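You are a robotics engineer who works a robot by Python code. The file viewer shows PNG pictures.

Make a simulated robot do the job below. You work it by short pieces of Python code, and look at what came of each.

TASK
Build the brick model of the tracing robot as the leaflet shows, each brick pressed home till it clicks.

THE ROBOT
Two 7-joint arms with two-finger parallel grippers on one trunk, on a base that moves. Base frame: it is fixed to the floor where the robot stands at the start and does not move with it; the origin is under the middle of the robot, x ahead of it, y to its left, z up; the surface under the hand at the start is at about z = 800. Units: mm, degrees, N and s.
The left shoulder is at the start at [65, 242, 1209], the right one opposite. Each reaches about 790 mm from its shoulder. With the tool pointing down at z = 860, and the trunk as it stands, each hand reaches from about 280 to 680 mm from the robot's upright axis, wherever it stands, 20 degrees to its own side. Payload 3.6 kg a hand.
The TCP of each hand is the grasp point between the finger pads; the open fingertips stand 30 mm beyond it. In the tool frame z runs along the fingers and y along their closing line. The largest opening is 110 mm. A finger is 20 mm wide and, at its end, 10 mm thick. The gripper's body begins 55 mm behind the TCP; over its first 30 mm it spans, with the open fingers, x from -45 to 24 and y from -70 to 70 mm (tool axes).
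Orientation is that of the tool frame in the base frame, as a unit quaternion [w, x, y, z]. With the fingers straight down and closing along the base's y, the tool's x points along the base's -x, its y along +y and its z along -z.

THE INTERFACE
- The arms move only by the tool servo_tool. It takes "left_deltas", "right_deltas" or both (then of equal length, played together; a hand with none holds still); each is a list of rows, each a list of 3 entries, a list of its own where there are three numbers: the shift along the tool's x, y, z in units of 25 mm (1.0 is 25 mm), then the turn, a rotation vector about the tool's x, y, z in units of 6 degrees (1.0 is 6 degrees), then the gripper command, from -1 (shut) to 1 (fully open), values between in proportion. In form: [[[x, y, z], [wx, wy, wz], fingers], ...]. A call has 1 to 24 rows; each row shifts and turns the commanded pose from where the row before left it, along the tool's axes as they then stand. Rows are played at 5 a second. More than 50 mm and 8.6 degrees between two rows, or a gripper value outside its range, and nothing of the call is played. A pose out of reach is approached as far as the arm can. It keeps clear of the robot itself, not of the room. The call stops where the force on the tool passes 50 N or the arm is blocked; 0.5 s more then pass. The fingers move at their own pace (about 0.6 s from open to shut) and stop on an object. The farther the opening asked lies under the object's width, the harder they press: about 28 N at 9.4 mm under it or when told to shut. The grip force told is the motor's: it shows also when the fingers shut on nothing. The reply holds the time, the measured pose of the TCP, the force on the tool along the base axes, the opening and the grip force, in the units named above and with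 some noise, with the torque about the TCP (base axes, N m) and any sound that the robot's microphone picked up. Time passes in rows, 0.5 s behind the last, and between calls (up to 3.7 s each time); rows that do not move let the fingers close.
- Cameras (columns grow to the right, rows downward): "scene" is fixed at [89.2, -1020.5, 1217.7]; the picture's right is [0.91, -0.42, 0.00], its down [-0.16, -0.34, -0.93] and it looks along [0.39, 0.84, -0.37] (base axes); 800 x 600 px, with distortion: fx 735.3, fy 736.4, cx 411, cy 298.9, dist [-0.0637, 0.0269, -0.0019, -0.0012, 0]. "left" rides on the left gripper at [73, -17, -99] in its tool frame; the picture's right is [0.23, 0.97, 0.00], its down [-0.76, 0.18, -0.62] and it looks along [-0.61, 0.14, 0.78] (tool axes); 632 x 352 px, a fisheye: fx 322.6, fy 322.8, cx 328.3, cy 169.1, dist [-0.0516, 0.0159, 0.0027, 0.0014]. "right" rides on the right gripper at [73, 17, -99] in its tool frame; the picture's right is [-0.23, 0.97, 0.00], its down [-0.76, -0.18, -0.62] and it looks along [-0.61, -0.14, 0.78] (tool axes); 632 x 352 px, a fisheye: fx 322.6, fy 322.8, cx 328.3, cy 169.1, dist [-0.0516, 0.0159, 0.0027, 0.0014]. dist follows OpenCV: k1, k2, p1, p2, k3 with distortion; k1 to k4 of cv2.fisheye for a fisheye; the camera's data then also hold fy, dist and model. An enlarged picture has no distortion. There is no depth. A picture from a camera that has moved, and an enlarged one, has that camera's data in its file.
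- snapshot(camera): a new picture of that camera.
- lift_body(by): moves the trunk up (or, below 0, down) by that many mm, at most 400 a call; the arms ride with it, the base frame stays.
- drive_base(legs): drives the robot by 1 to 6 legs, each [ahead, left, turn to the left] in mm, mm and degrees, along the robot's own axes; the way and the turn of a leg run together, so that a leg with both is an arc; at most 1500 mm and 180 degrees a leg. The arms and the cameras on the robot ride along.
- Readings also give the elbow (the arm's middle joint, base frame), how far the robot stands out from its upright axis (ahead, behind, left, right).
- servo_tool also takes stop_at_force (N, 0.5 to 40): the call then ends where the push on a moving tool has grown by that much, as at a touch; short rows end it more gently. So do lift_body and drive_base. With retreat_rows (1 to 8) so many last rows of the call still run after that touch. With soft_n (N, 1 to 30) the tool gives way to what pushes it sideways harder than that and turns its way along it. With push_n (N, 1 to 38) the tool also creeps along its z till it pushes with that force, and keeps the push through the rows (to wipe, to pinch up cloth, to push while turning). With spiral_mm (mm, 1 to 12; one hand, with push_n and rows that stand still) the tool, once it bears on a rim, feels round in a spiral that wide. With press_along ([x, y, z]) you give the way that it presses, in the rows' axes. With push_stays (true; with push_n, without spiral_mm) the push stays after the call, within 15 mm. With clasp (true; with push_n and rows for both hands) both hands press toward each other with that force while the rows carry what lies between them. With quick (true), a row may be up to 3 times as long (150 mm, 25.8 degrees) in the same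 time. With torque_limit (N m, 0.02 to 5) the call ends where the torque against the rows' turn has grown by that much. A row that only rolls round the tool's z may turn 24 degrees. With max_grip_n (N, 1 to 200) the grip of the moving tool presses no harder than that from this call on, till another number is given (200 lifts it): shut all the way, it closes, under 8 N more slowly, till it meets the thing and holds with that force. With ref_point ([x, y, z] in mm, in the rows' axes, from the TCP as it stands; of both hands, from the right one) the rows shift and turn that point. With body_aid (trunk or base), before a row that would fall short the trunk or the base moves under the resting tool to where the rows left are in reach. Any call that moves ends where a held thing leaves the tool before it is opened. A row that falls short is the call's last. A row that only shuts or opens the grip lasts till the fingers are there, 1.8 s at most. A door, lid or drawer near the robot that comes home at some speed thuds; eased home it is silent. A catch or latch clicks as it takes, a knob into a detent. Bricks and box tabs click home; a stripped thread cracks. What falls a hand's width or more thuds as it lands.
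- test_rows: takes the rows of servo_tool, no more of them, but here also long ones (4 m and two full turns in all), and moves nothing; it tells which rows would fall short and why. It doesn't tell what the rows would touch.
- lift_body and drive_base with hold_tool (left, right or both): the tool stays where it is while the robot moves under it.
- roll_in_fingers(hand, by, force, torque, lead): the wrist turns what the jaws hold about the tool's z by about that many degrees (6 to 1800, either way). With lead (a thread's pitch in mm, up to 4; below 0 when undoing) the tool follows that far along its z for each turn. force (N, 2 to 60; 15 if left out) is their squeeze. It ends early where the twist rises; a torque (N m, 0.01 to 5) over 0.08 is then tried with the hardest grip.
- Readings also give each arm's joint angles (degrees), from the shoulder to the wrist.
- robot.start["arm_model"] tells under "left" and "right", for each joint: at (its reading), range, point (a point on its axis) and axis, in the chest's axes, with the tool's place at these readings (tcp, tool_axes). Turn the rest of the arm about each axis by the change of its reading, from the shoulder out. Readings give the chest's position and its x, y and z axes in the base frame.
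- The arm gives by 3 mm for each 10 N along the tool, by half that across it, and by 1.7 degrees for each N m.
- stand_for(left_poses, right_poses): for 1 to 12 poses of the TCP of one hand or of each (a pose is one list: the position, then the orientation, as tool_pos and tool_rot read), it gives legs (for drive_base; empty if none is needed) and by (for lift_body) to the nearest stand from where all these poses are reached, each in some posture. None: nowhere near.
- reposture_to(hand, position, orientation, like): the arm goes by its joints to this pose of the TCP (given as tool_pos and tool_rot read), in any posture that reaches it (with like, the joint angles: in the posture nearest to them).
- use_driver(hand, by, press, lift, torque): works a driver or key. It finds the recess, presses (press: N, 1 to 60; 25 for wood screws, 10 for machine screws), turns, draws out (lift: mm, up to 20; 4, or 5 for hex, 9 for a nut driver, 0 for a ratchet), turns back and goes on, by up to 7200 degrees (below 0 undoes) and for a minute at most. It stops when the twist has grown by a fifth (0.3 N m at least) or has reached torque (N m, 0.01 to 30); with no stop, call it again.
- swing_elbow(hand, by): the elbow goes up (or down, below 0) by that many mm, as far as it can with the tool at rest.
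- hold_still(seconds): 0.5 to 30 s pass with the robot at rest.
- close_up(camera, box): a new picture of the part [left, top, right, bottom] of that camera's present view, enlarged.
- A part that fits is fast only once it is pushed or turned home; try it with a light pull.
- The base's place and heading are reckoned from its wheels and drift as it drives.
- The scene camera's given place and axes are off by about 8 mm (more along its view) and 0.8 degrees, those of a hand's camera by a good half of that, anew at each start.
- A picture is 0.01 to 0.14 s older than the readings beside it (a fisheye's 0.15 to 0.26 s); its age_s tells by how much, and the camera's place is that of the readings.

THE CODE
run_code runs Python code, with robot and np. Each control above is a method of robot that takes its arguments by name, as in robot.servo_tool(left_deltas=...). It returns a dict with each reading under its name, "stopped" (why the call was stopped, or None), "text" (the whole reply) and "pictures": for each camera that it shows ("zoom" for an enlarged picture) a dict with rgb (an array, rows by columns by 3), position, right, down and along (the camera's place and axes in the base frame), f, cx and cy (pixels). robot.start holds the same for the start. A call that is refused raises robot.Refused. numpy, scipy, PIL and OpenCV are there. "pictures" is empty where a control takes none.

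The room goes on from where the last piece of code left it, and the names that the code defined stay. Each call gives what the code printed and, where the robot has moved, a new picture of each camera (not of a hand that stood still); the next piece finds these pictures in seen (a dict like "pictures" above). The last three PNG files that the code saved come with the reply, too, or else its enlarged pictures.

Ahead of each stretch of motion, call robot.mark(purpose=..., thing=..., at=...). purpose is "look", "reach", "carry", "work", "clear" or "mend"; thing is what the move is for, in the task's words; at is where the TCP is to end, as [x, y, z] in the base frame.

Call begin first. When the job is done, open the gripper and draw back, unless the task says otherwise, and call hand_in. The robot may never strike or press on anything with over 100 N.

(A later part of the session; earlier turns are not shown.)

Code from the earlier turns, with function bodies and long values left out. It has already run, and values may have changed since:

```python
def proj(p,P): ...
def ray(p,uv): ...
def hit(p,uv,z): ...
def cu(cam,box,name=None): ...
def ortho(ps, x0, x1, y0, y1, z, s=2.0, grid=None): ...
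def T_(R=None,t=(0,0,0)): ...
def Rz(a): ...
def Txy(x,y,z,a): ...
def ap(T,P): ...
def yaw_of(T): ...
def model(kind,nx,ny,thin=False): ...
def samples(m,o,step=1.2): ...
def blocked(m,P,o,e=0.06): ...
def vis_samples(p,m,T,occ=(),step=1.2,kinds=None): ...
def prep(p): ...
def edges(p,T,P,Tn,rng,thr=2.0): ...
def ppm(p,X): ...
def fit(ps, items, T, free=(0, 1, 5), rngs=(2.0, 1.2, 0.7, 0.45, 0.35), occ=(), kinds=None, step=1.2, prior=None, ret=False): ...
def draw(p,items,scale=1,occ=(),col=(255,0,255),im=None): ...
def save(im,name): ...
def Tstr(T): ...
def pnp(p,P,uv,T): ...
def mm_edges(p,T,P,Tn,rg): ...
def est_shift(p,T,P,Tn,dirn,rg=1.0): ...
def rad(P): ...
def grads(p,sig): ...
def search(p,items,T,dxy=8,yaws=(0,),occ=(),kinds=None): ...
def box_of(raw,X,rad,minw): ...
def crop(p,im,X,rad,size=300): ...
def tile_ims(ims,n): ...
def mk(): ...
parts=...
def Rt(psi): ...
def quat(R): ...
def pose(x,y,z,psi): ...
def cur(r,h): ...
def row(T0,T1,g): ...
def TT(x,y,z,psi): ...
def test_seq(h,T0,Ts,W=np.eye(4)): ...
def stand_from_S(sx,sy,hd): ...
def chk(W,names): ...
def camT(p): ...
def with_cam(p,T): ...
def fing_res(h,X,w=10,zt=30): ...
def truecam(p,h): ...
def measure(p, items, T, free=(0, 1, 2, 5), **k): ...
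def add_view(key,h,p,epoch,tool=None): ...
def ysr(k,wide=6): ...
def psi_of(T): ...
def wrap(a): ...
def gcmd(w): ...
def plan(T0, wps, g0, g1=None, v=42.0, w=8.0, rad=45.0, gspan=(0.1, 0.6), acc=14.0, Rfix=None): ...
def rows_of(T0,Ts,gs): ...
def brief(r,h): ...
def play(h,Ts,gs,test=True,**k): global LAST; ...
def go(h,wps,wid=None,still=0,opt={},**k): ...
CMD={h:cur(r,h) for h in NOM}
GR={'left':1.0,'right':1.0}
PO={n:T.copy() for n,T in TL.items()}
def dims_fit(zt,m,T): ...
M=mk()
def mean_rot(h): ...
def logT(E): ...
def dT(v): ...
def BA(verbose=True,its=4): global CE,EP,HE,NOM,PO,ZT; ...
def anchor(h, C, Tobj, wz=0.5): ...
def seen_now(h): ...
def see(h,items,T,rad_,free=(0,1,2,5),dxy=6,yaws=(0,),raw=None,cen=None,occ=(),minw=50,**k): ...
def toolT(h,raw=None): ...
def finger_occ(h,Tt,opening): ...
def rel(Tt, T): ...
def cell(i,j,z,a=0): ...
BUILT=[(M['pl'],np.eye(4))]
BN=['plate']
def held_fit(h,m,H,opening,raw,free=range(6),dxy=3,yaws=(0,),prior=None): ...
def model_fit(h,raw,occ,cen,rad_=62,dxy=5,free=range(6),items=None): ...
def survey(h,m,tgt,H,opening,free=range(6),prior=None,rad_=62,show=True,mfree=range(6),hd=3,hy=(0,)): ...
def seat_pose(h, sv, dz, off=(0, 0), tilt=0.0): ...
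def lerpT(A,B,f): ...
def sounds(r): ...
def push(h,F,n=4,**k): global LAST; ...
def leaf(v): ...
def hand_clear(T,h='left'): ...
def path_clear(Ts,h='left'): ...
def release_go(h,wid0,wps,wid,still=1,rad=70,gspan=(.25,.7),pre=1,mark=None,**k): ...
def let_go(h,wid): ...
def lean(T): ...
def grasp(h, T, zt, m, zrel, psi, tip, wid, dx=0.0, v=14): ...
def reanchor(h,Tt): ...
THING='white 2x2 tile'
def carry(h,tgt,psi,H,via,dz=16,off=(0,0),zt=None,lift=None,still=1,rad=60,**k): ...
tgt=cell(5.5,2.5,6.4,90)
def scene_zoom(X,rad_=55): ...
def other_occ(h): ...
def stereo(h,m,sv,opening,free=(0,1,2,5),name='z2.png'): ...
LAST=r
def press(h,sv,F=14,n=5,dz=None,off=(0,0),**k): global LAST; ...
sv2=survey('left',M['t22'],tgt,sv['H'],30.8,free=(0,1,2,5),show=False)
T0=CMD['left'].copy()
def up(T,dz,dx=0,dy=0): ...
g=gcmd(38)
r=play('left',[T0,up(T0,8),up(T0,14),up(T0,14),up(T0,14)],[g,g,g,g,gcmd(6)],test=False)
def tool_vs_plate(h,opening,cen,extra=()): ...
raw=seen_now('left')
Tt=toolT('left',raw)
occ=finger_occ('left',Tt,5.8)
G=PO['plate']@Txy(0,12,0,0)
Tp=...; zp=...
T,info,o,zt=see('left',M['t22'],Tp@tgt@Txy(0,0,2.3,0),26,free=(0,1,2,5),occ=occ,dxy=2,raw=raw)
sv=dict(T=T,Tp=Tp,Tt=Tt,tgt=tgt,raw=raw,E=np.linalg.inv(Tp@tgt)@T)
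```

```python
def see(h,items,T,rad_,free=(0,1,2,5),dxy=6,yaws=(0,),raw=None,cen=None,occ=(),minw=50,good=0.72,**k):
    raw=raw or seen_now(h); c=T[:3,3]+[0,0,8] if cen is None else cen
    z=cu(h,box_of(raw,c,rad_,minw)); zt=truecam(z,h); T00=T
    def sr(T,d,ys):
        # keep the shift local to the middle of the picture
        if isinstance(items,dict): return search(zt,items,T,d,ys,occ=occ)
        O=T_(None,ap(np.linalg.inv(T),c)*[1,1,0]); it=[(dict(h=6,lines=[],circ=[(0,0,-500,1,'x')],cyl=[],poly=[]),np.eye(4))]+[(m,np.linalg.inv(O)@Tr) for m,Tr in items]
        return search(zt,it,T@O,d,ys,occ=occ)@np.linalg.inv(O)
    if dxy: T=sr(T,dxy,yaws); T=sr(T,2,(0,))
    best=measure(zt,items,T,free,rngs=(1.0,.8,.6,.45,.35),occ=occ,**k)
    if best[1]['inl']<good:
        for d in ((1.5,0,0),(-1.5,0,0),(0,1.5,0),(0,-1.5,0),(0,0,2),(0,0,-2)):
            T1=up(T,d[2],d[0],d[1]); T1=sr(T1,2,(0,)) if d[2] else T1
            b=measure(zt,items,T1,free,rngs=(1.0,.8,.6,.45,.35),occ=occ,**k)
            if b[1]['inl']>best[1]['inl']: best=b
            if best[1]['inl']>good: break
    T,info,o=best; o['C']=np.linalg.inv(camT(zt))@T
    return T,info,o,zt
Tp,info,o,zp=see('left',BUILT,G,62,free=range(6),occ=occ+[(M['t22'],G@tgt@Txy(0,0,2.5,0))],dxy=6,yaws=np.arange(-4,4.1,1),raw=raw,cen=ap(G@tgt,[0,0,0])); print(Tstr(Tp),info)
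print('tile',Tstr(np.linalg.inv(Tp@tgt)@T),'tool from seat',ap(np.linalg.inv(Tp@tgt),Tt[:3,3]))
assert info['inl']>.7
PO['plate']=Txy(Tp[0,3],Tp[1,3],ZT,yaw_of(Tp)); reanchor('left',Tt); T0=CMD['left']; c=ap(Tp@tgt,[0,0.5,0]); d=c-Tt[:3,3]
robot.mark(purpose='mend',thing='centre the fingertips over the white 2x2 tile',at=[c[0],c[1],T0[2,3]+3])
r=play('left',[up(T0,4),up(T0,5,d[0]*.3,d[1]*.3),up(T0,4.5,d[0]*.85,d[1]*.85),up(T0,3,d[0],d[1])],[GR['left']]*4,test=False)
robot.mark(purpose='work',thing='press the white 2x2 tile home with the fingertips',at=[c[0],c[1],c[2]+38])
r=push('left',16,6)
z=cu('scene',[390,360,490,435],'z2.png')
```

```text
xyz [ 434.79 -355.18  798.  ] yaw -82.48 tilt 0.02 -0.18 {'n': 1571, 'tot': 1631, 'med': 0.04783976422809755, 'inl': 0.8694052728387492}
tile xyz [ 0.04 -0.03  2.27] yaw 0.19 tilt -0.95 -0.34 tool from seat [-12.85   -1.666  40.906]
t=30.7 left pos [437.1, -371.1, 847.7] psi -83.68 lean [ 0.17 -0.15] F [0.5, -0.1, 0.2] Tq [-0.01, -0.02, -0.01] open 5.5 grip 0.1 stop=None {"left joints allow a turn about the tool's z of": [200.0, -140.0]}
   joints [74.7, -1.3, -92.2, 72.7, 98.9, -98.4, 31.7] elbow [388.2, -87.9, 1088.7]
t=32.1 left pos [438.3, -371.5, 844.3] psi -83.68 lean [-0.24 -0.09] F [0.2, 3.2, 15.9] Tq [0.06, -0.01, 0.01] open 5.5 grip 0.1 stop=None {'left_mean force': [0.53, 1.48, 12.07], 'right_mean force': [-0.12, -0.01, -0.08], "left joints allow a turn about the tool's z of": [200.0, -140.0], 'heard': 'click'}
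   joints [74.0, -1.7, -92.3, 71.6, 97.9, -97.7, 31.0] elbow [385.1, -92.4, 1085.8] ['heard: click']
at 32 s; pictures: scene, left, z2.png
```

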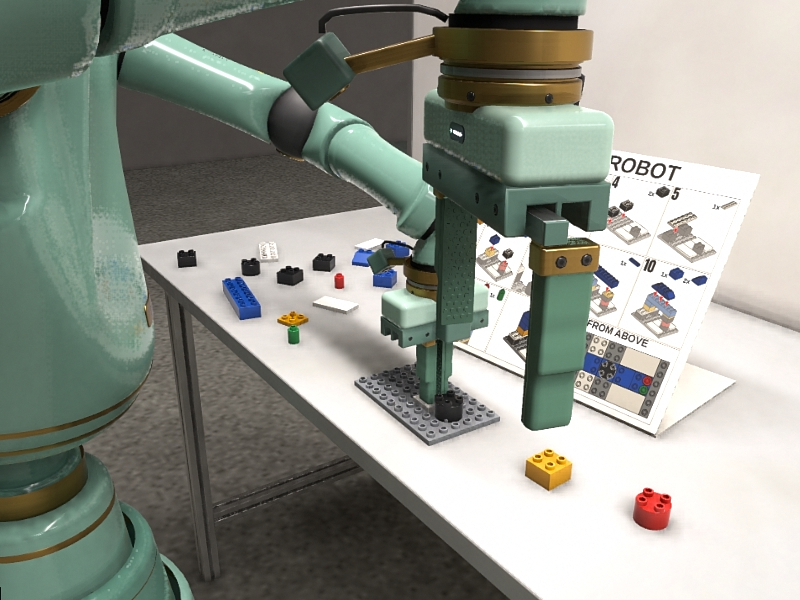

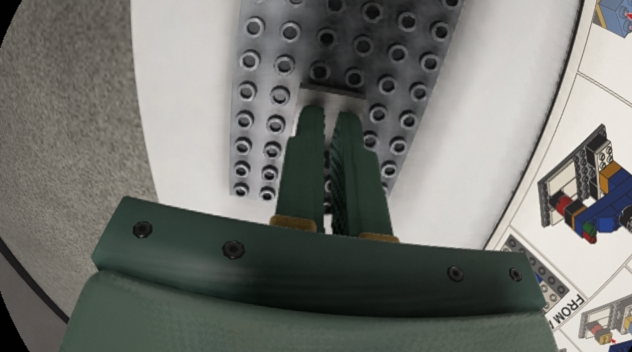

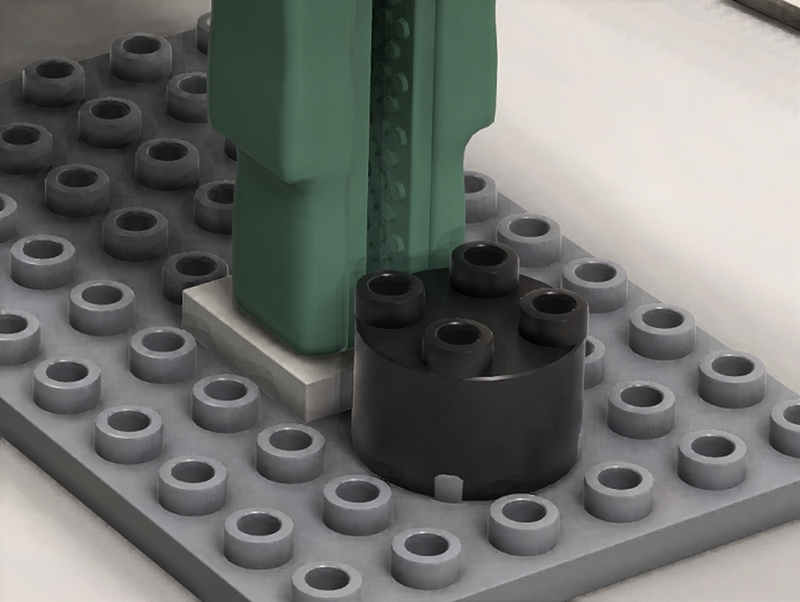

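```python
BUILT.append((M['t22'],tgt)); BN.append('tile22')
raw=seen_now('left'); Tt=toolT('left',raw); occ=finger_occ('left',Tt,5.8)
Tp,info,o,zp=model_fit('left',raw,occ,ap(PO['plate']@tgt,[0,0,0])); print(Tstr(Tp),info,'tool from seat',ap(np.linalg.inv(Tp@tgt),Tt[:3,3]),Tt[:3,3])
T,info,o,zt=see('left',M['t22'],Tp@tgt,26,free=(0,1,2,5),occ=occ,dxy=2,raw=raw); print('tile',Tstr(np.linalg.inv(Tp@tgt)@T),info)
def scene_check(k=-1,h='left',opening=None,Tt=None,name='z2.png',rad_=55,free=(0,1,2,5)):
    m,Tr=BUILT[k]; rest=[b for i,b in enumerate(BUILT) if i!=k%len(BUILT)]
    occ=other_occ(h)+finger_occ(h,(toolT(h) if Tt is None else Tt)@T_(None,(0,0,2)),LAST[h+'_opening'] if opening is None else opening)
    zs=scene_zoom(ap(PO['plate']@Tr,[0,0,0]),rad_); oc=occ+[(m,PO['plate']@Tr)]
    Tp=search(zs,rest,PO['plate'],4,occ=oc); Tp,info=fit(zs,rest,Tp,(0,1,2,5),rngs=(.8,.6,.4),occ=oc)
    oc=occ+[(mm,Tp@T2) for mm,T2 in rest]; T=Tp@Tr
    T,i2=fit(zs,m,T,(2,),rngs=(2,1.2,.7,.4),occ=oc); print('scene: plate',Tstr(Tp),round(info['inl'],2),'| height over the seat %.2f'%(np.linalg.inv(Tp@Tr)@T)[2,3],i2)
    if name: save(draw(zs,[(m,Tp@Tr)],1.3,occ=oc),name)
    return Tp
Ts_=scene_check()
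```

```text
xyz [ 434.7  -355.16  797.9 ] yaw -82.49 tilt 0.08 -0.16 {'n': 1657, 'tot': 1706, 'med': 0.059214496158034695, 'inl': 0.8898007033997656} tool from seat [ 0.403 -0.575 38.401] [ 437.403 -371.586  842.675]
tile xyz [ 2.2  -0.14 -0.16] yaw -0.07 tilt 0.00 0.00 {'n': 84, 'tot': 101, 'med': 0.04526337220729136, 'inl': 0.7326732673267327}
scene: plate xyz [ 434.38 -356.9   797.76] yaw -82.40 tilt 0.00 0.00 0.9 | height over the seat -0.01 {'n': 65, 'tot': 68, 'med': 0.06907491111924997, 'inl': 0.8970588235294118}
at 32 s; pictures: z2.png
```

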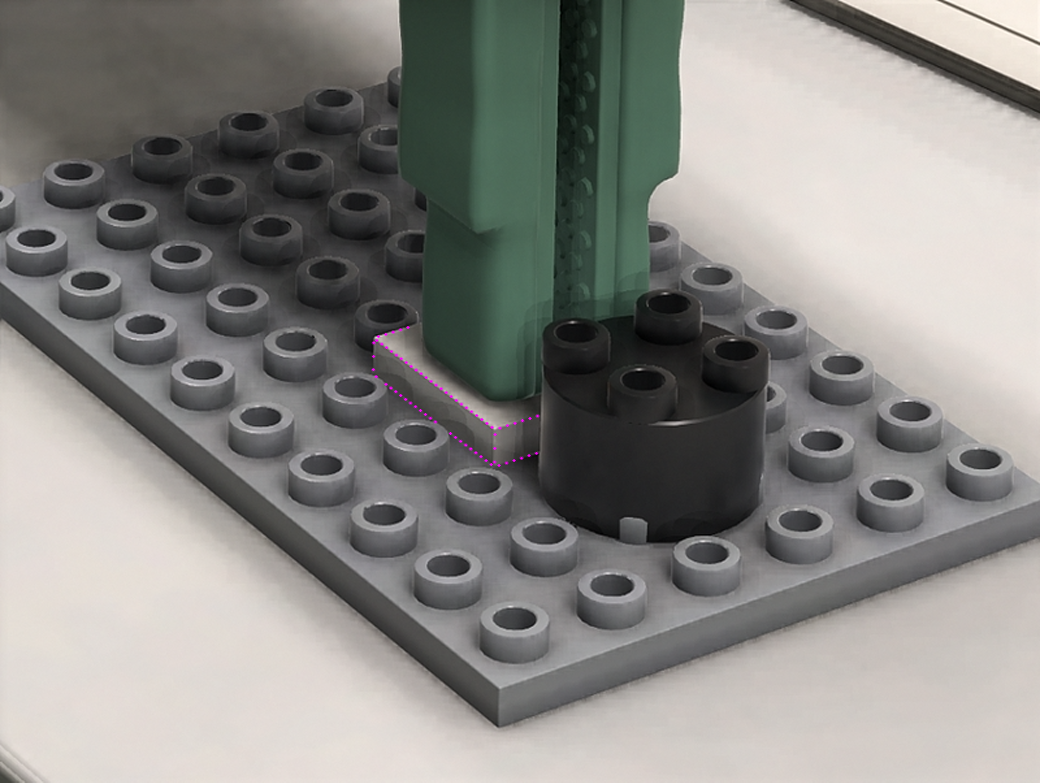

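```python
TIP={'left':32.1,'right':32.1}
def set_plate(Tp): PO['plate']=Txy(Tp[0,3],Tp[1,3],ZT,yaw_of(Tp))
def unload_anchor(h,Tt,r):
    F=r[h+'_contact_force'][2]; reanchor(h,up(Tt,-0.45*max(F,0)))
def reach(h,n,psi,wid,via,hov,wid0=None,lift=888,zt=882,gspan=(.25,.7),**k):
    P=PO[n]; x,y,z=CMD[h][:3,3]; p0=psi_of(CMD[h]); p0+=360*np.round(((via[0][3] if via else psi)-p0)/360)
    robot.mark(purpose='reach',thing=THING,at=[P[0,3],P[1,3],ZT+37])
    wps=[(x,y,lift,p0)]+list(via)+[(P[0,3],P[1,3],zt,psi),(P[0,3],P[1,3],ZT+hov,psi)]
    Ts,gs=plan(CMD[h],wps,GR[h],gcmd(wid),rad=60,gspan=gspan,**k); c=path_clear(Ts,h); print('rows',len(Ts),'leaflet clearance',round(c)); assert c>22
    return play(h,Ts+[Ts[-1]]*3,gs+[gs[-1]]*3)
def look_pick(h,n,r,name='z1.png',yaws=(0,)):
    m=M[parts[n][0]]; raw=seen_now(h); Tt=toolT(h,raw); occ=finger_occ(h,Tt@T_(None,(-1,0,2)),r[h+'_opening'])
    T,info,o,zt=see(h,m,PO[n],max(m['a'],m['b'])+10,free=(0,1,2) if parts[n][0]=='r11' else (0,1,2,5),occ=occ,raw=raw,yaws=yaws,dxy=7)
    print(n,Tstr(T),info,'\n from hand',Tstr(rel(Tt,T)),'tool',Tt[:3,3],'cmd',CMD[h][:3,3])
    if name: save(draw(zt,[(m,T)],1.2,occ=occ),name)
    reanchor(h,Tt); return T,zt,m,Tt
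set_plate(Tp); unload_anchor('left',Tt,r); THING='white 2x4 tile'
r=reach('left','tileA',yaw_of(PO['tileA'])+90,84,[(420,-170,890,-5)],56)
T,zt,m,Tt=look_pick('left','tileA',r)
```

```text
rows 19 leaflet clearance 47
t=36.6 left pos [442.4, -36.0, 853.6] psi 33.97 lean [0.04 0.25] F [-0.4, -0.2, 0.9] Tq [0.0, 0.03, -0.02] open 83.9 grip 0.0 stop=None {'left_mean force': [0.29, 0.14, -0.18], 'right_mean force': [-0.03, 0.02, -0.02], "left joints allow a turn about the tool's z of": [300.0, -40.0]}
   joints [79.7, 58.1, -100.9, 114.9, 94.3, -84.0, 128.7] elbow [323.4, 209.2, 1148.2]
tileA xyz [444.08 -34.24 796.21] yaw -56.10 tilt 0.00 0.00 {'n': 207, 'tot': 207, 'med': 0.033079253943462006, 'inl': 0.9806763285024155} 
 from hand xyz [  2.84   0.18 -56.06] yaw -90.01 tilt 0.12 0.23 tool [441.945 -35.755 852.275] cmd [443.253 -35.955 852.983]
at 37 s; pictures: scene, left, z1.png
```

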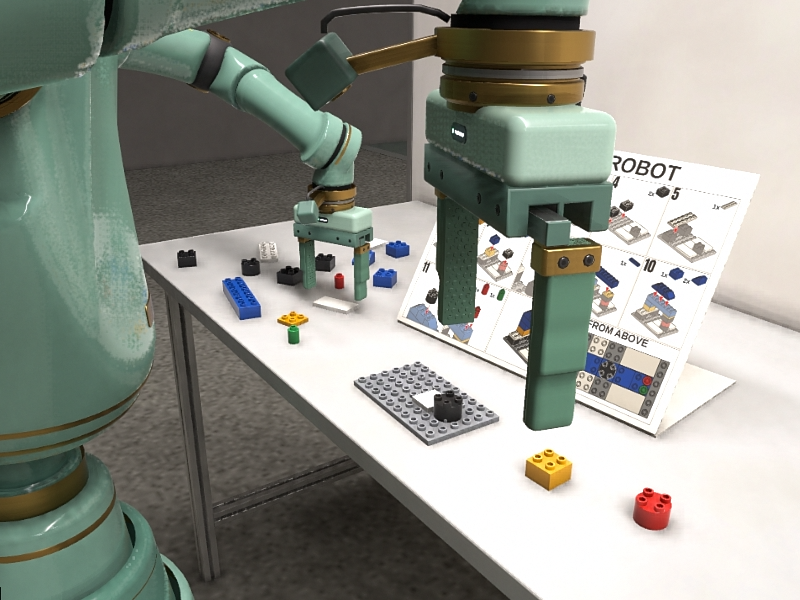

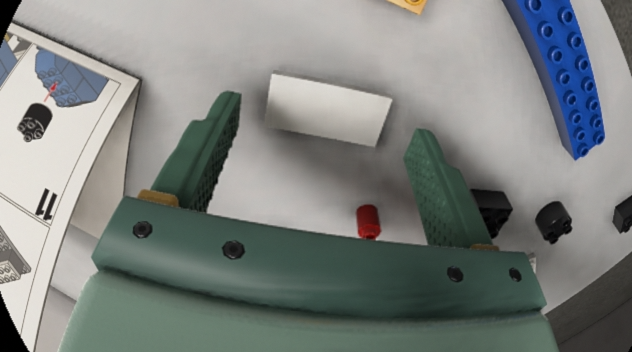

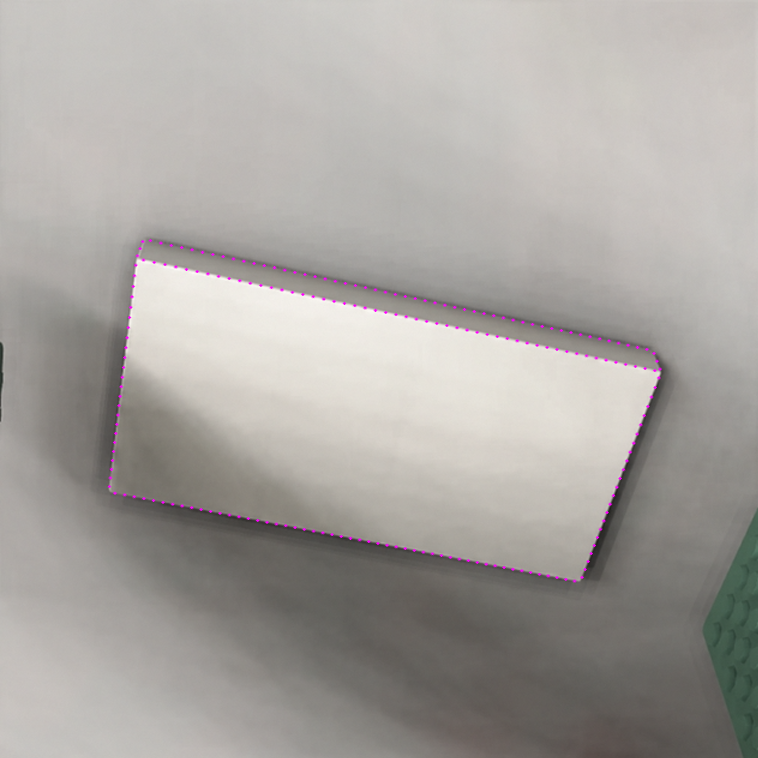

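```python
def grasp(h,T,psi,depth,wid,dx=1.0,v=14,still=1):
    # depth: the part's foot under the TCP of the camera-based hand frame
    c=T[:3,3].copy(); c[:2]-=Rz(psi)[:2,0]*dx; zg=T[2,3]+depth
    robot.mark(purpose='reach',thing=THING,at=[c[0],c[1],zg]); z0=CMD[h][2,3]
    Ts,gs=plan(CMD[h],[(c[0],c[1],zg+0.45*(z0-zg),psi),(c[0],c[1],zg,psi)],GR[h],gcmd(wid),v=v,acc=6,gspan=(.3,1))
    return play(h,Ts+[Ts[-1]]*(still+1),gs+[gs[-1]]*still+[-1.],test=False)
def in_hand(h,m,H,r,free=(0,1,2,5),name='z1.png',yaws=(0,)):
    T,info,zt,Tt,occ=held_fit(h,m,H,r[h+'_opening'],seen_now(h),free=free,yaws=yaws); H=rel(Tt,T); print('in hand',Tstr(H),info)
    if name: save(draw(zt,[(m,T)],1.2,occ=occ),name)
    return H
r=grasp('left',T,yaw_of(T)+90,35.9,72)
HOLD=in_hand('left',M['t42'],Txy(1,0,-35.9,-90),r)
```

```text
t=38.4 left pos [442.6, -34.0, 832.2] psi 33.97 lean [0.04 0.25] F [0.4, -0.3, 0.0] Tq [0.0, -0.01, 0.04] open 63.0 grip 28.2 stop=None {'left_mean force': [0.19, -0.17, 0.1], 'right_mean force': [0.25, -0.02, 0.12], "left joints allow a turn about the tool's z of": [300.0, -40.0]}
   joints [77.0, 56.9, -101.1, 112.1, 91.5, -81.5, 127.0] elbow [326.4, 207.1, 1136.9]
in hand xyz [  0.89   0.11 -34.15] yaw -89.96 tilt 0.00 0.00 {'n': 172, 'tot': 172, 'med': 0.056658495290532074, 'inl': 0.9941860465116279}
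at 38 s; pictures: scene, left, z1.png
```

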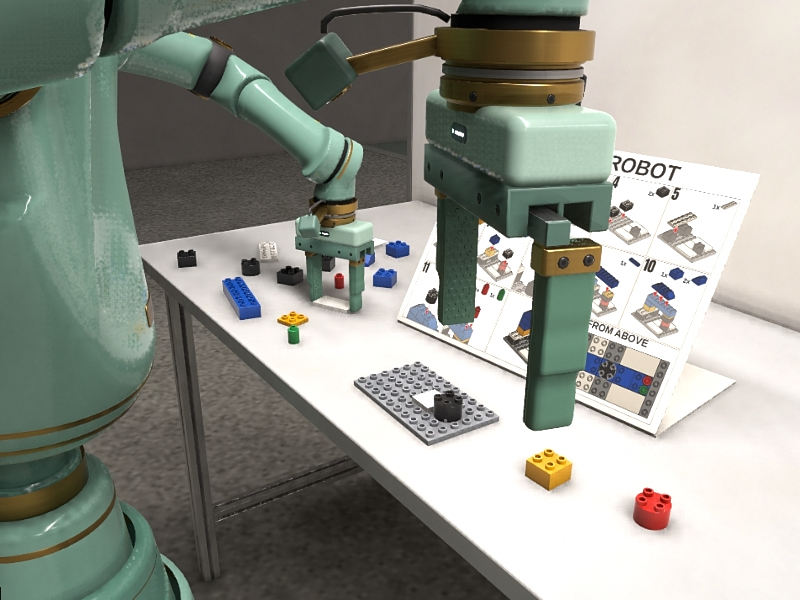

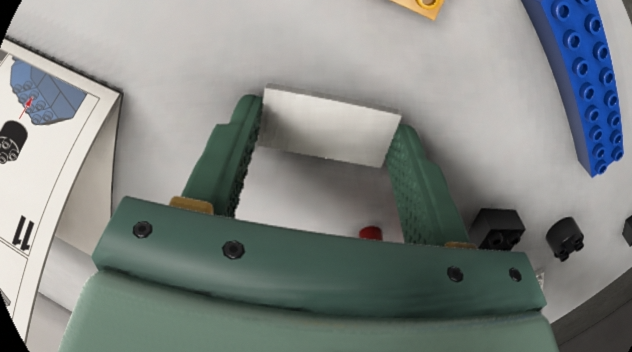

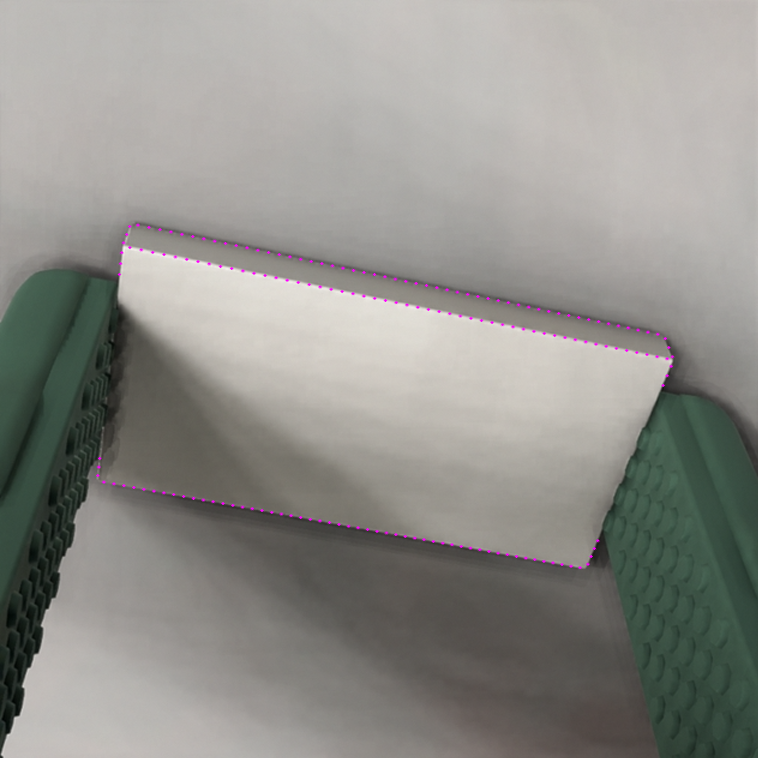

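```python
raw=seen_now('left'); Tt2=toolT('left',raw); print(Tt2[:3,3],CMD['left'][:3,3],lean(Tt2))
for n,rr in(('long',70),('kround2',26),('k2',30)):
    T2,info,o,z2=see('left',M[parts[n][0]],PO[n],rr,raw=raw,occ=finger_occ('left',Tt2,63)); print(n,Tstr(T2),info,(T2[2,3]-Tt2[2,3]))
z=cu('scene',[290,265,390,340],'z2.png')
```

```text
[442.945 -34.568 832.472] [443.251 -34.801 832.108] [-0.204  0.151]
long xyz [315.45  36.16 797.21] yaw 88.72 tilt 0.00 0.00 {'n': 1049, 'tot': 1100, 'med': 0.05027163651955248, 'inl': 0.8718181818181818} -35.25740918220106
kround2 xyz [363.88 171.31 796.65] yaw 2.96 tilt 0.00 0.00 {'n': 248, 'tot': 264, 'med': 0.04986996750539892, 'inl': 0.8712121212121212} -35.826839930834126
k2 xyz [413.5  102.39 797.27] yaw 39.94 tilt 0.00 0.00 {'n': 192, 'tot': 202, 'med': 0.031187456026147926, 'inl': 0.9356435643564357} -35.20645516105856
at 38 s; pictures: z2.png
```

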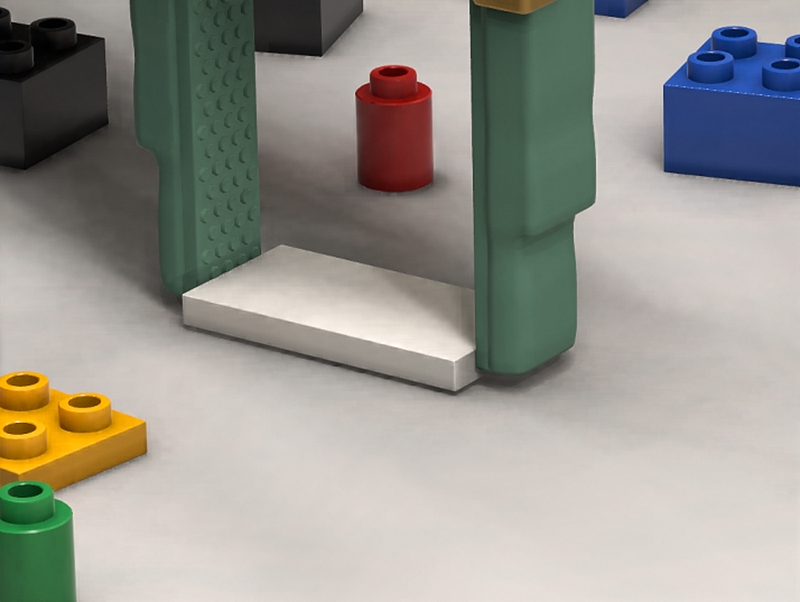

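```python
PSI=yaw_of(PO['plate']); tgt=cell(6.5,0.5,6.4,0)
r=carry('left',tgt,PSI+90,HOLD,[(405,-200,888,20)],dz=13,off=(0,-4),still=3,lift=880)
sv=survey('left',M['t42'],tgt,HOLD,r['left_opening'],free=(0,1,2,5),rad_=70); sv['CMD']=CMD['left'].copy(); print(sv['Tt'][:3,3],CMD['left'][:3,3])
```

```text
rows 13 leaflet clearance 45
t=41.7 left pos [401.3, -391.3, 851.6] psi 7.34 lean [0.1  0.24] F [0.7, -0.5, -1.1] Tq [0.01, 0.03, 0.04] open 63.0 grip 28.5 stop=None {'left_mean force': [0.17, -0.11, 0.12], 'right_mean force': [0.22, 0.19, 0.16], "left joints allow a turn about the tool's z of": [300.0, -60.0]}
   joints [79.2, -4.8, -99.5, 75.4, 102.4, -93.2, 127.9] elbow [387.8, -106.6, 1112.2]
in hand xyz [  0.68   0.05 -33.88] yaw -89.99 tilt 0.00 0.00 {'n': 170, 'tot': 173, 'med': 0.02493946734571457, 'inl': 0.9826589595375722}
plate xyz [ 434.16 -355.01  798.05] yaw -82.50 tilt -0.06 -0.01 {'n': 1422, 'tot': 1507, 'med': 0.06954884188063983, 'inl': 0.8566688785666888}
part from its seat xyz [ 1.4  -4.37 14.47] yaw -0.26 tilt -0.07 -0.25
[ 401.937 -392.893  852.837] [ 402.328 -391.821  850.536]
at 42 s; pictures: scene, left, z1.png
```

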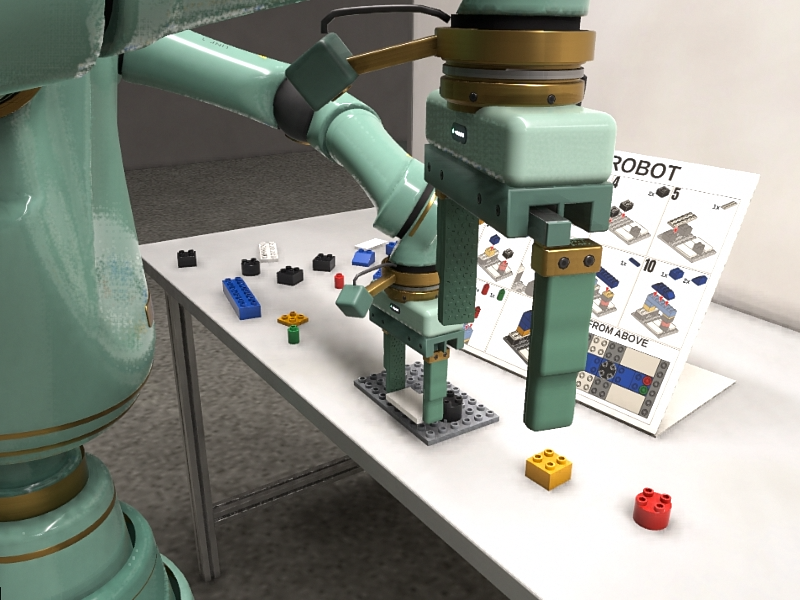

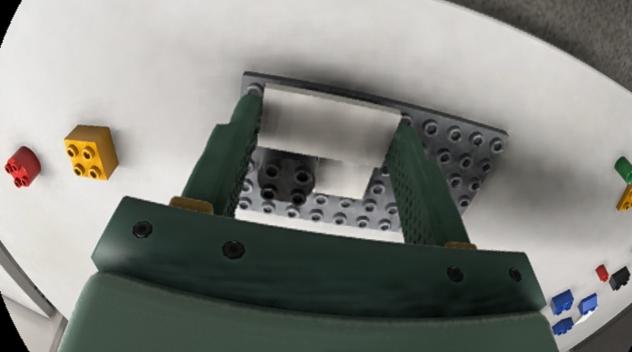

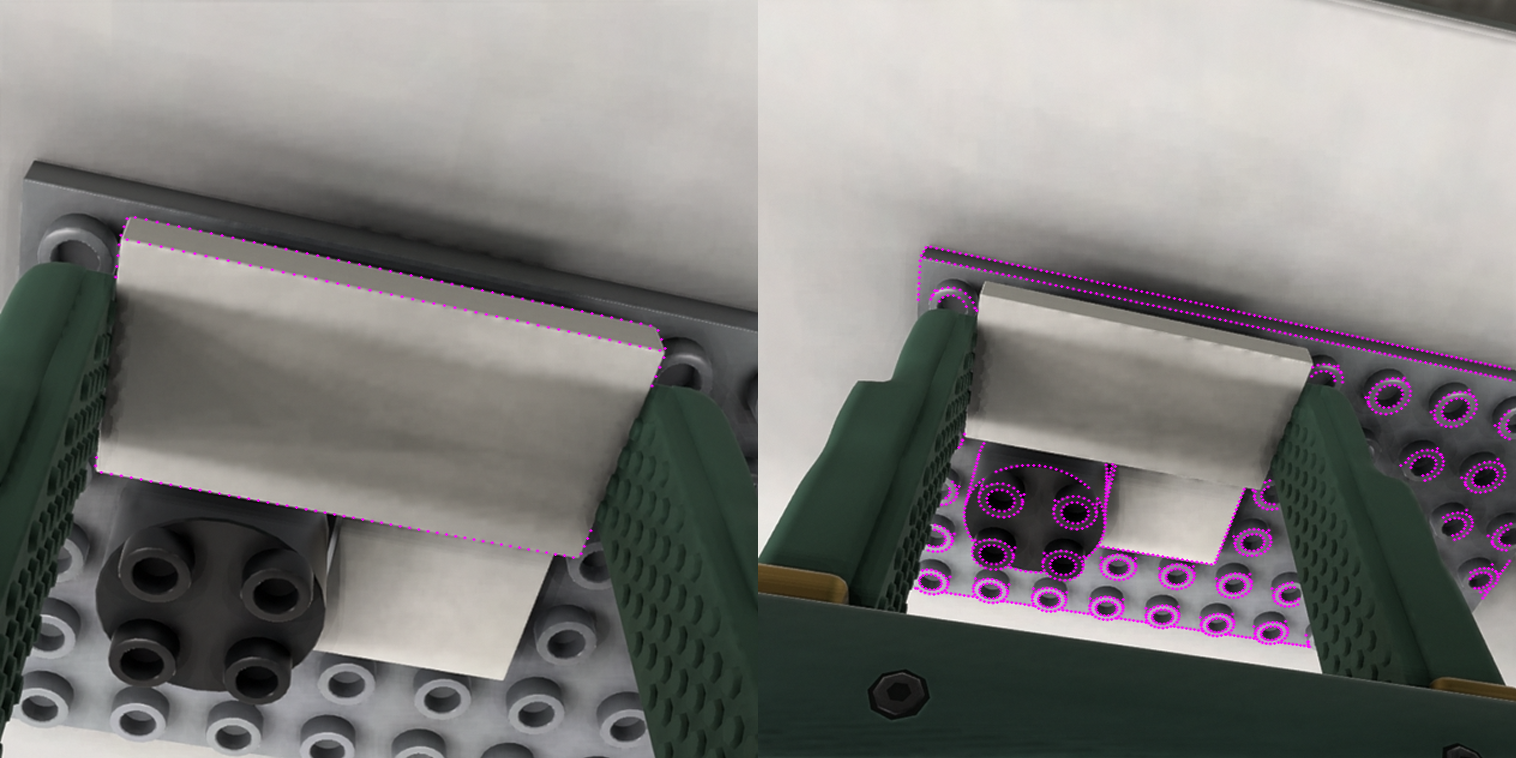

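```python
def settle_to(h,sv,steps,still=3):
    robot.mark(purpose='carry',thing=THING,at=list(seat_pose(h,sv,0)[:3,3]))
    Ts=[seat_pose(h,sv,dz,off) for dz,off in steps]; Ts+=[Ts[-1]]*still
    return play(h,Ts,[GR[h]]*len(Ts),test=False)
def check(h,m,sv,r,st=True,**k):
    s=survey(h,m,sv['tgt'],sv['H'],r[h+'_opening'],show=False,**k); s['CMD']=CMD[h].copy()
    if st: s['T2'],s['E2']=stereo(h,m,s,r[h+'_opening'])
    return s
set_plate(sv['Tp'])
r=settle_to('left',sv,[(10.5,(.6,-2.4)),(7,(.1,-1.0)),(5.5,(0,-.4))])
sv=check('left',M['t42'],sv,r,free=(0,1,2,5),rad_=70)
```

```text
t=43.0 left pos [406.1, -389.3, 842.5] psi 7.91 lean [0.1  0.24] F [0.7, 0.1, -0.2] Tq [0.01, -0.01, -0.01] open 63.0 grip 27.9 stop=None {'left_mean force': [0.07, -0.35, -0.05], 'right_mean force': [-0.05, -0.08, -0.09], "left joints allow a turn about the tool's z of": [300.0, -70.0]}
   joints [78.1, -4.8, -99.7, 73.8, 101.2, -92.3, 126.7] elbow [386.5, -109.4, 1104.5]
in hand xyz [  0.7    0.02 -33.99] yaw -89.99 tilt 0.00 0.00 {'n': 173, 'tot': 173, 'med': 0.02385950435461416, 'inl': 1.0}
plate xyz [ 433.72 -353.83  797.  ] yaw -82.17 tilt -0.08 -0.04 {'n': 1426, 'tot': 1519, 'med': 0.06954328203282223, 'inl': 0.8123765635286373}
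part from its seat xyz [-0.15 -0.19  4.65] yaw -0.03 tilt -0.03 -0.23
scene: plate xyz [ 434.36 -356.46  797.75] yaw -82.14 tilt 0.00 0.00 {'n': 1468, 'tot': 1530, 'med': 0.0497810724447694, 'inl': 0.8627450980392157}
stereo: part from its seat xyz [-0.28  0.11  3.92] yaw -0.04 tilt -0.03 -0.23 {'n': 334, 'tot': 337, 'med': 0.07192510041996522, 'inl': 0.8991097922848664}
at 43 s; pictures: scene, left, z2.png
```

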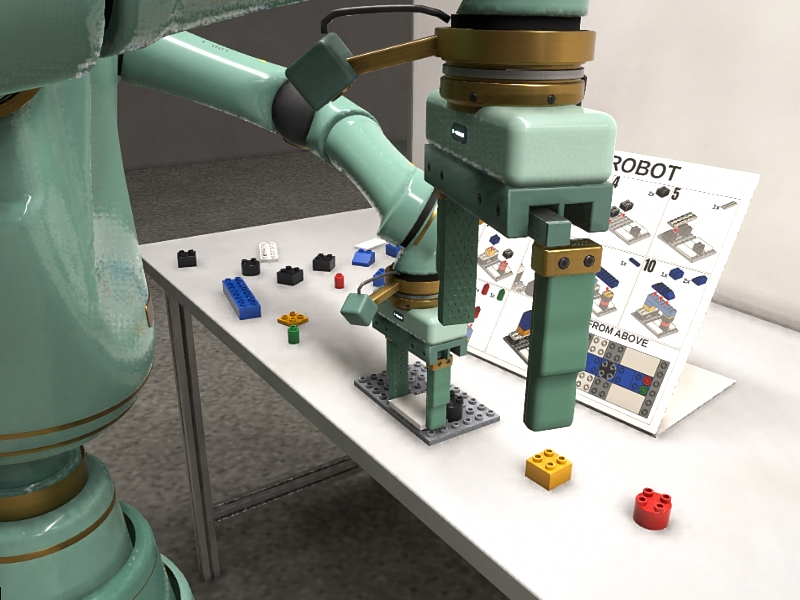

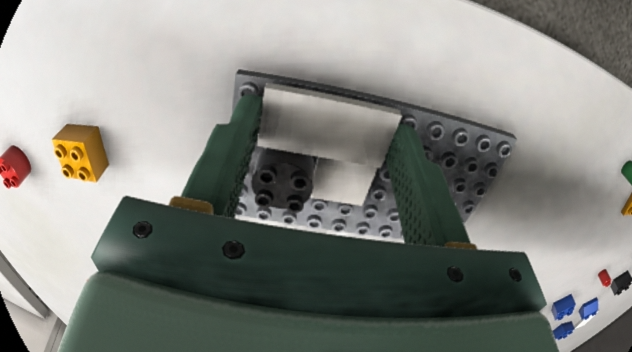

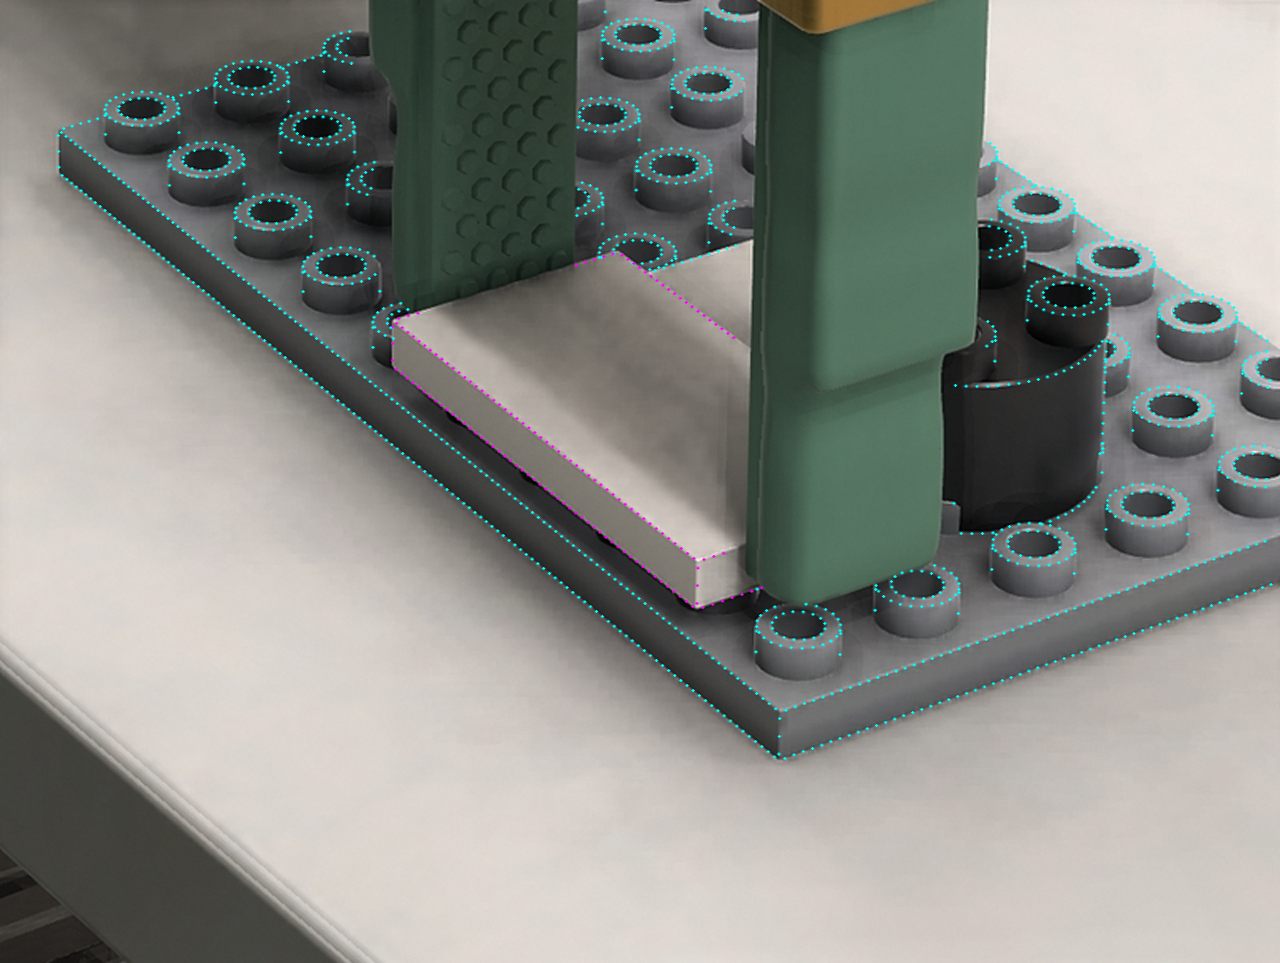

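```python
def tile_stage(h,sv,wid,rise=13.5):
    r=press(h,sv,6,3); s=check(h,M['t42'],sv,r,st=False,free=(0,1,2,5),rad_=70); E=s['E']
    assert E[2,3]<3.2 and np.abs(E[:2,3]).max()<.8, 'not in the studs'
    reanchor(h,s['Tt']); T0=CMD[h].copy(); g=gcmd(wid); set_plate(s['Tp'])
    if 'heard' in r: return r,s
    robot.mark(purpose='work',thing='press the '+THING+' home with the fingertips',at=list(T0[:3,3]+[0,0,2]))
    r=play(h,[T0,up(T0,rise*.6),up(T0,rise),up(T0,rise),up(T0,rise)],[g]*5,test=False)
    Tt,Tp,info,zp=tool_vs_plate(h,r[h+'_opening'],ap(PO['plate']@sv['tgt'],[0,0,0]),[(M['t42'],PO['plate']@sv['tgt']@Txy(0,0,2.3,0))]); d=ap(np.linalg.inv(Tp@sv['tgt']),Tt[:3,3]); print(Tstr(Tp),info,'tool from seat',d,'tips',d[2]-TIP[h])
    s['tips']=d[2]-TIP[h]; return r,s
r,s=tile_stage('left',sv,70)
z=cu('scene',[380,360,480,435],'z2.png')
```

```text
t=43.8 left pos [408.2, -388.7, 843.1] psi 7.91 lean [0.1  0.24] F [-1.3, 2.1, 6.6] Tq [0.06, 0.02, 0.02] open 63.0 grip 28.3 stop=None {'left_mean force': [-0.74, 1.57, 5.38], 'right_mean force': [-0.12, 0.32, -0.29], "left joints allow a turn about the tool's z of": [300.0, -70.0]}
   joints [78.0, -5.0, -99.7, 73.3, 101.2, -92.2, 126.4] elbow [386.8, -109.1, 1103.6] []
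in hand xyz [  0.72   0.02 -34.02] yaw -89.99 tilt 0.00 0.00 {'n': 173, 'tot': 173, 'med': 0.023832948007335507, 'inl': 1.0}
plate xyz [ 435.16 -354.08  796.55] yaw -82.17 tilt -0.07 0.04 {'n': 1432, 'tot': 1517, 'med': 0.07146949696989541, 'inl': 0.8239947264337508}
part from its seat xyz [ 0.07 -0.31  3.92] yaw 0.03 tilt -0.03 -0.25
Traceback (most recent call last):
  File "code51", line 11, in <module>
    r,s=tile_stage('left',sv,70)
        ~~~~~~~~~~^^^^^^^^^^^^^^
  File "code51", line 4, in tile_stage
    assert E[2,3]<3.2 and np.abs(E[:2,3]).max()<.8, 'not in the studs'
           ^^^^^^^^^^^^^^^^^^^^^^^^^^^^^^^^^^^^^^^
AssertionError: not in the studs
at 44 s; pictures: scene, 381_zoom.png, 382_zoom.png
```

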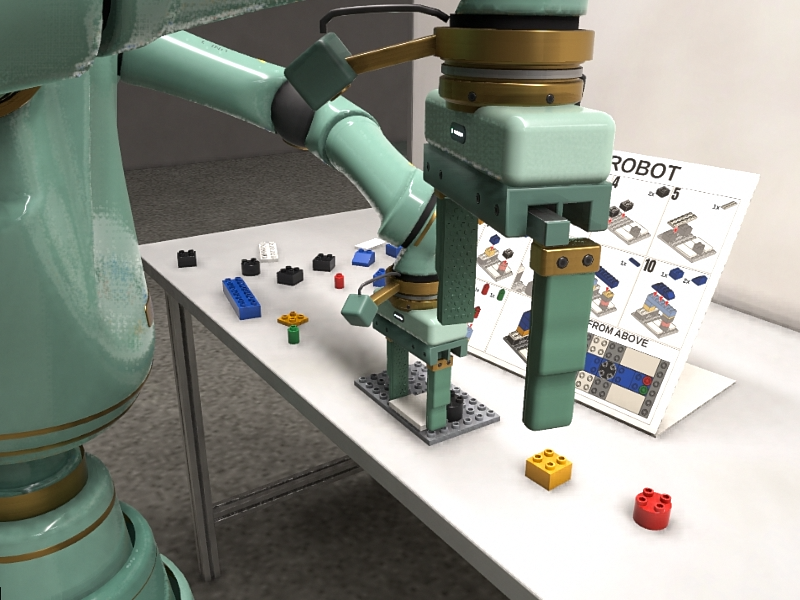

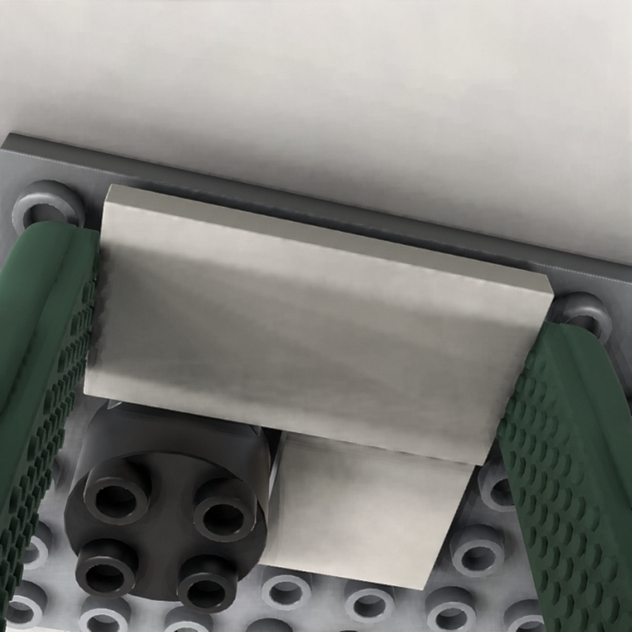

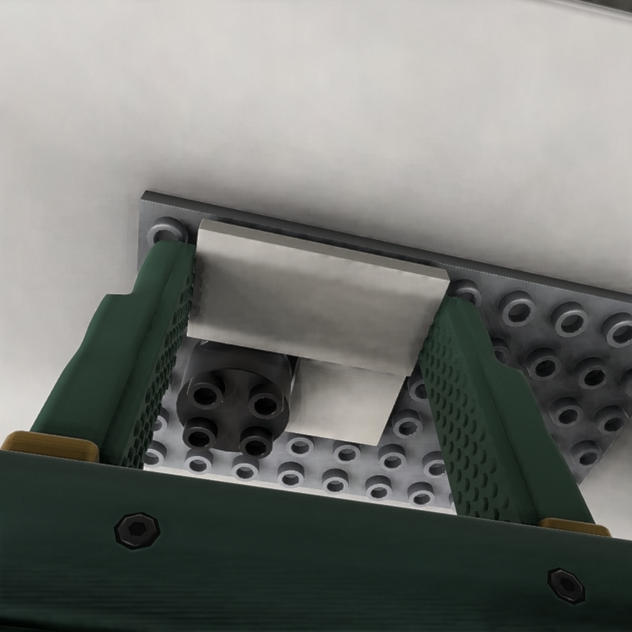

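```python
r=push('left',18,4)
s=check('left',M['t42'],sv,r,free=(0,1,2,5),rad_=70)
```

```text
t=44.8 left pos [407.2, -390.1, 840.9] psi 7.91 lean [0.1  0.24] F [-1.8, 3.1, 18.4] Tq [0.19, 0.07, 0.02] open 63.0 grip 28.2 stop=None {'left_mean force': [-0.98, 3.08, 15.2], 'right_mean force': [-0.12, 0.36, 0.31], "left joints allow a turn about the tool's z of": [300.0, -50.0]}
   joints [77.8, -5.2, -99.6, 72.9, 101.1, -92.2, 126.2] elbow [385.4, -106.5, 1105.7] []
in hand xyz [  0.72   0.04 -34.01] yaw -89.99 tilt 0.00 0.00 {'n': 172, 'tot': 173, 'med': 0.01962012578326958, 'inl': 0.9942196531791907}
plate xyz [ 435.89 -353.31  797.27] yaw -82.26 tilt -0.12 -0.05 {'n': 1352, 'tot': 1428, 'med': 0.07379595016388873, 'inl': 0.8158263305322129}
part from its seat xyz [ 0.09 -0.29  3.35] yaw 0.05 tilt 0.01 -0.21
scene: plate xyz [ 434.68 -356.47  797.68] yaw -82.21 tilt 0.00 0.00 {'n': 1435, 'tot': 1510, 'med': 0.04952019721200071, 'inl': 0.8688741721854305}
stereo: part from its seat xyz [ 0.03 -0.04  2.76] yaw 0.03 tilt 0.01 -0.21 {'n': 328, 'tot': 337, 'med': 0.04544565084380478, 'inl': 0.9495548961424333}
at 45 s; pictures: scene, z2.png
```

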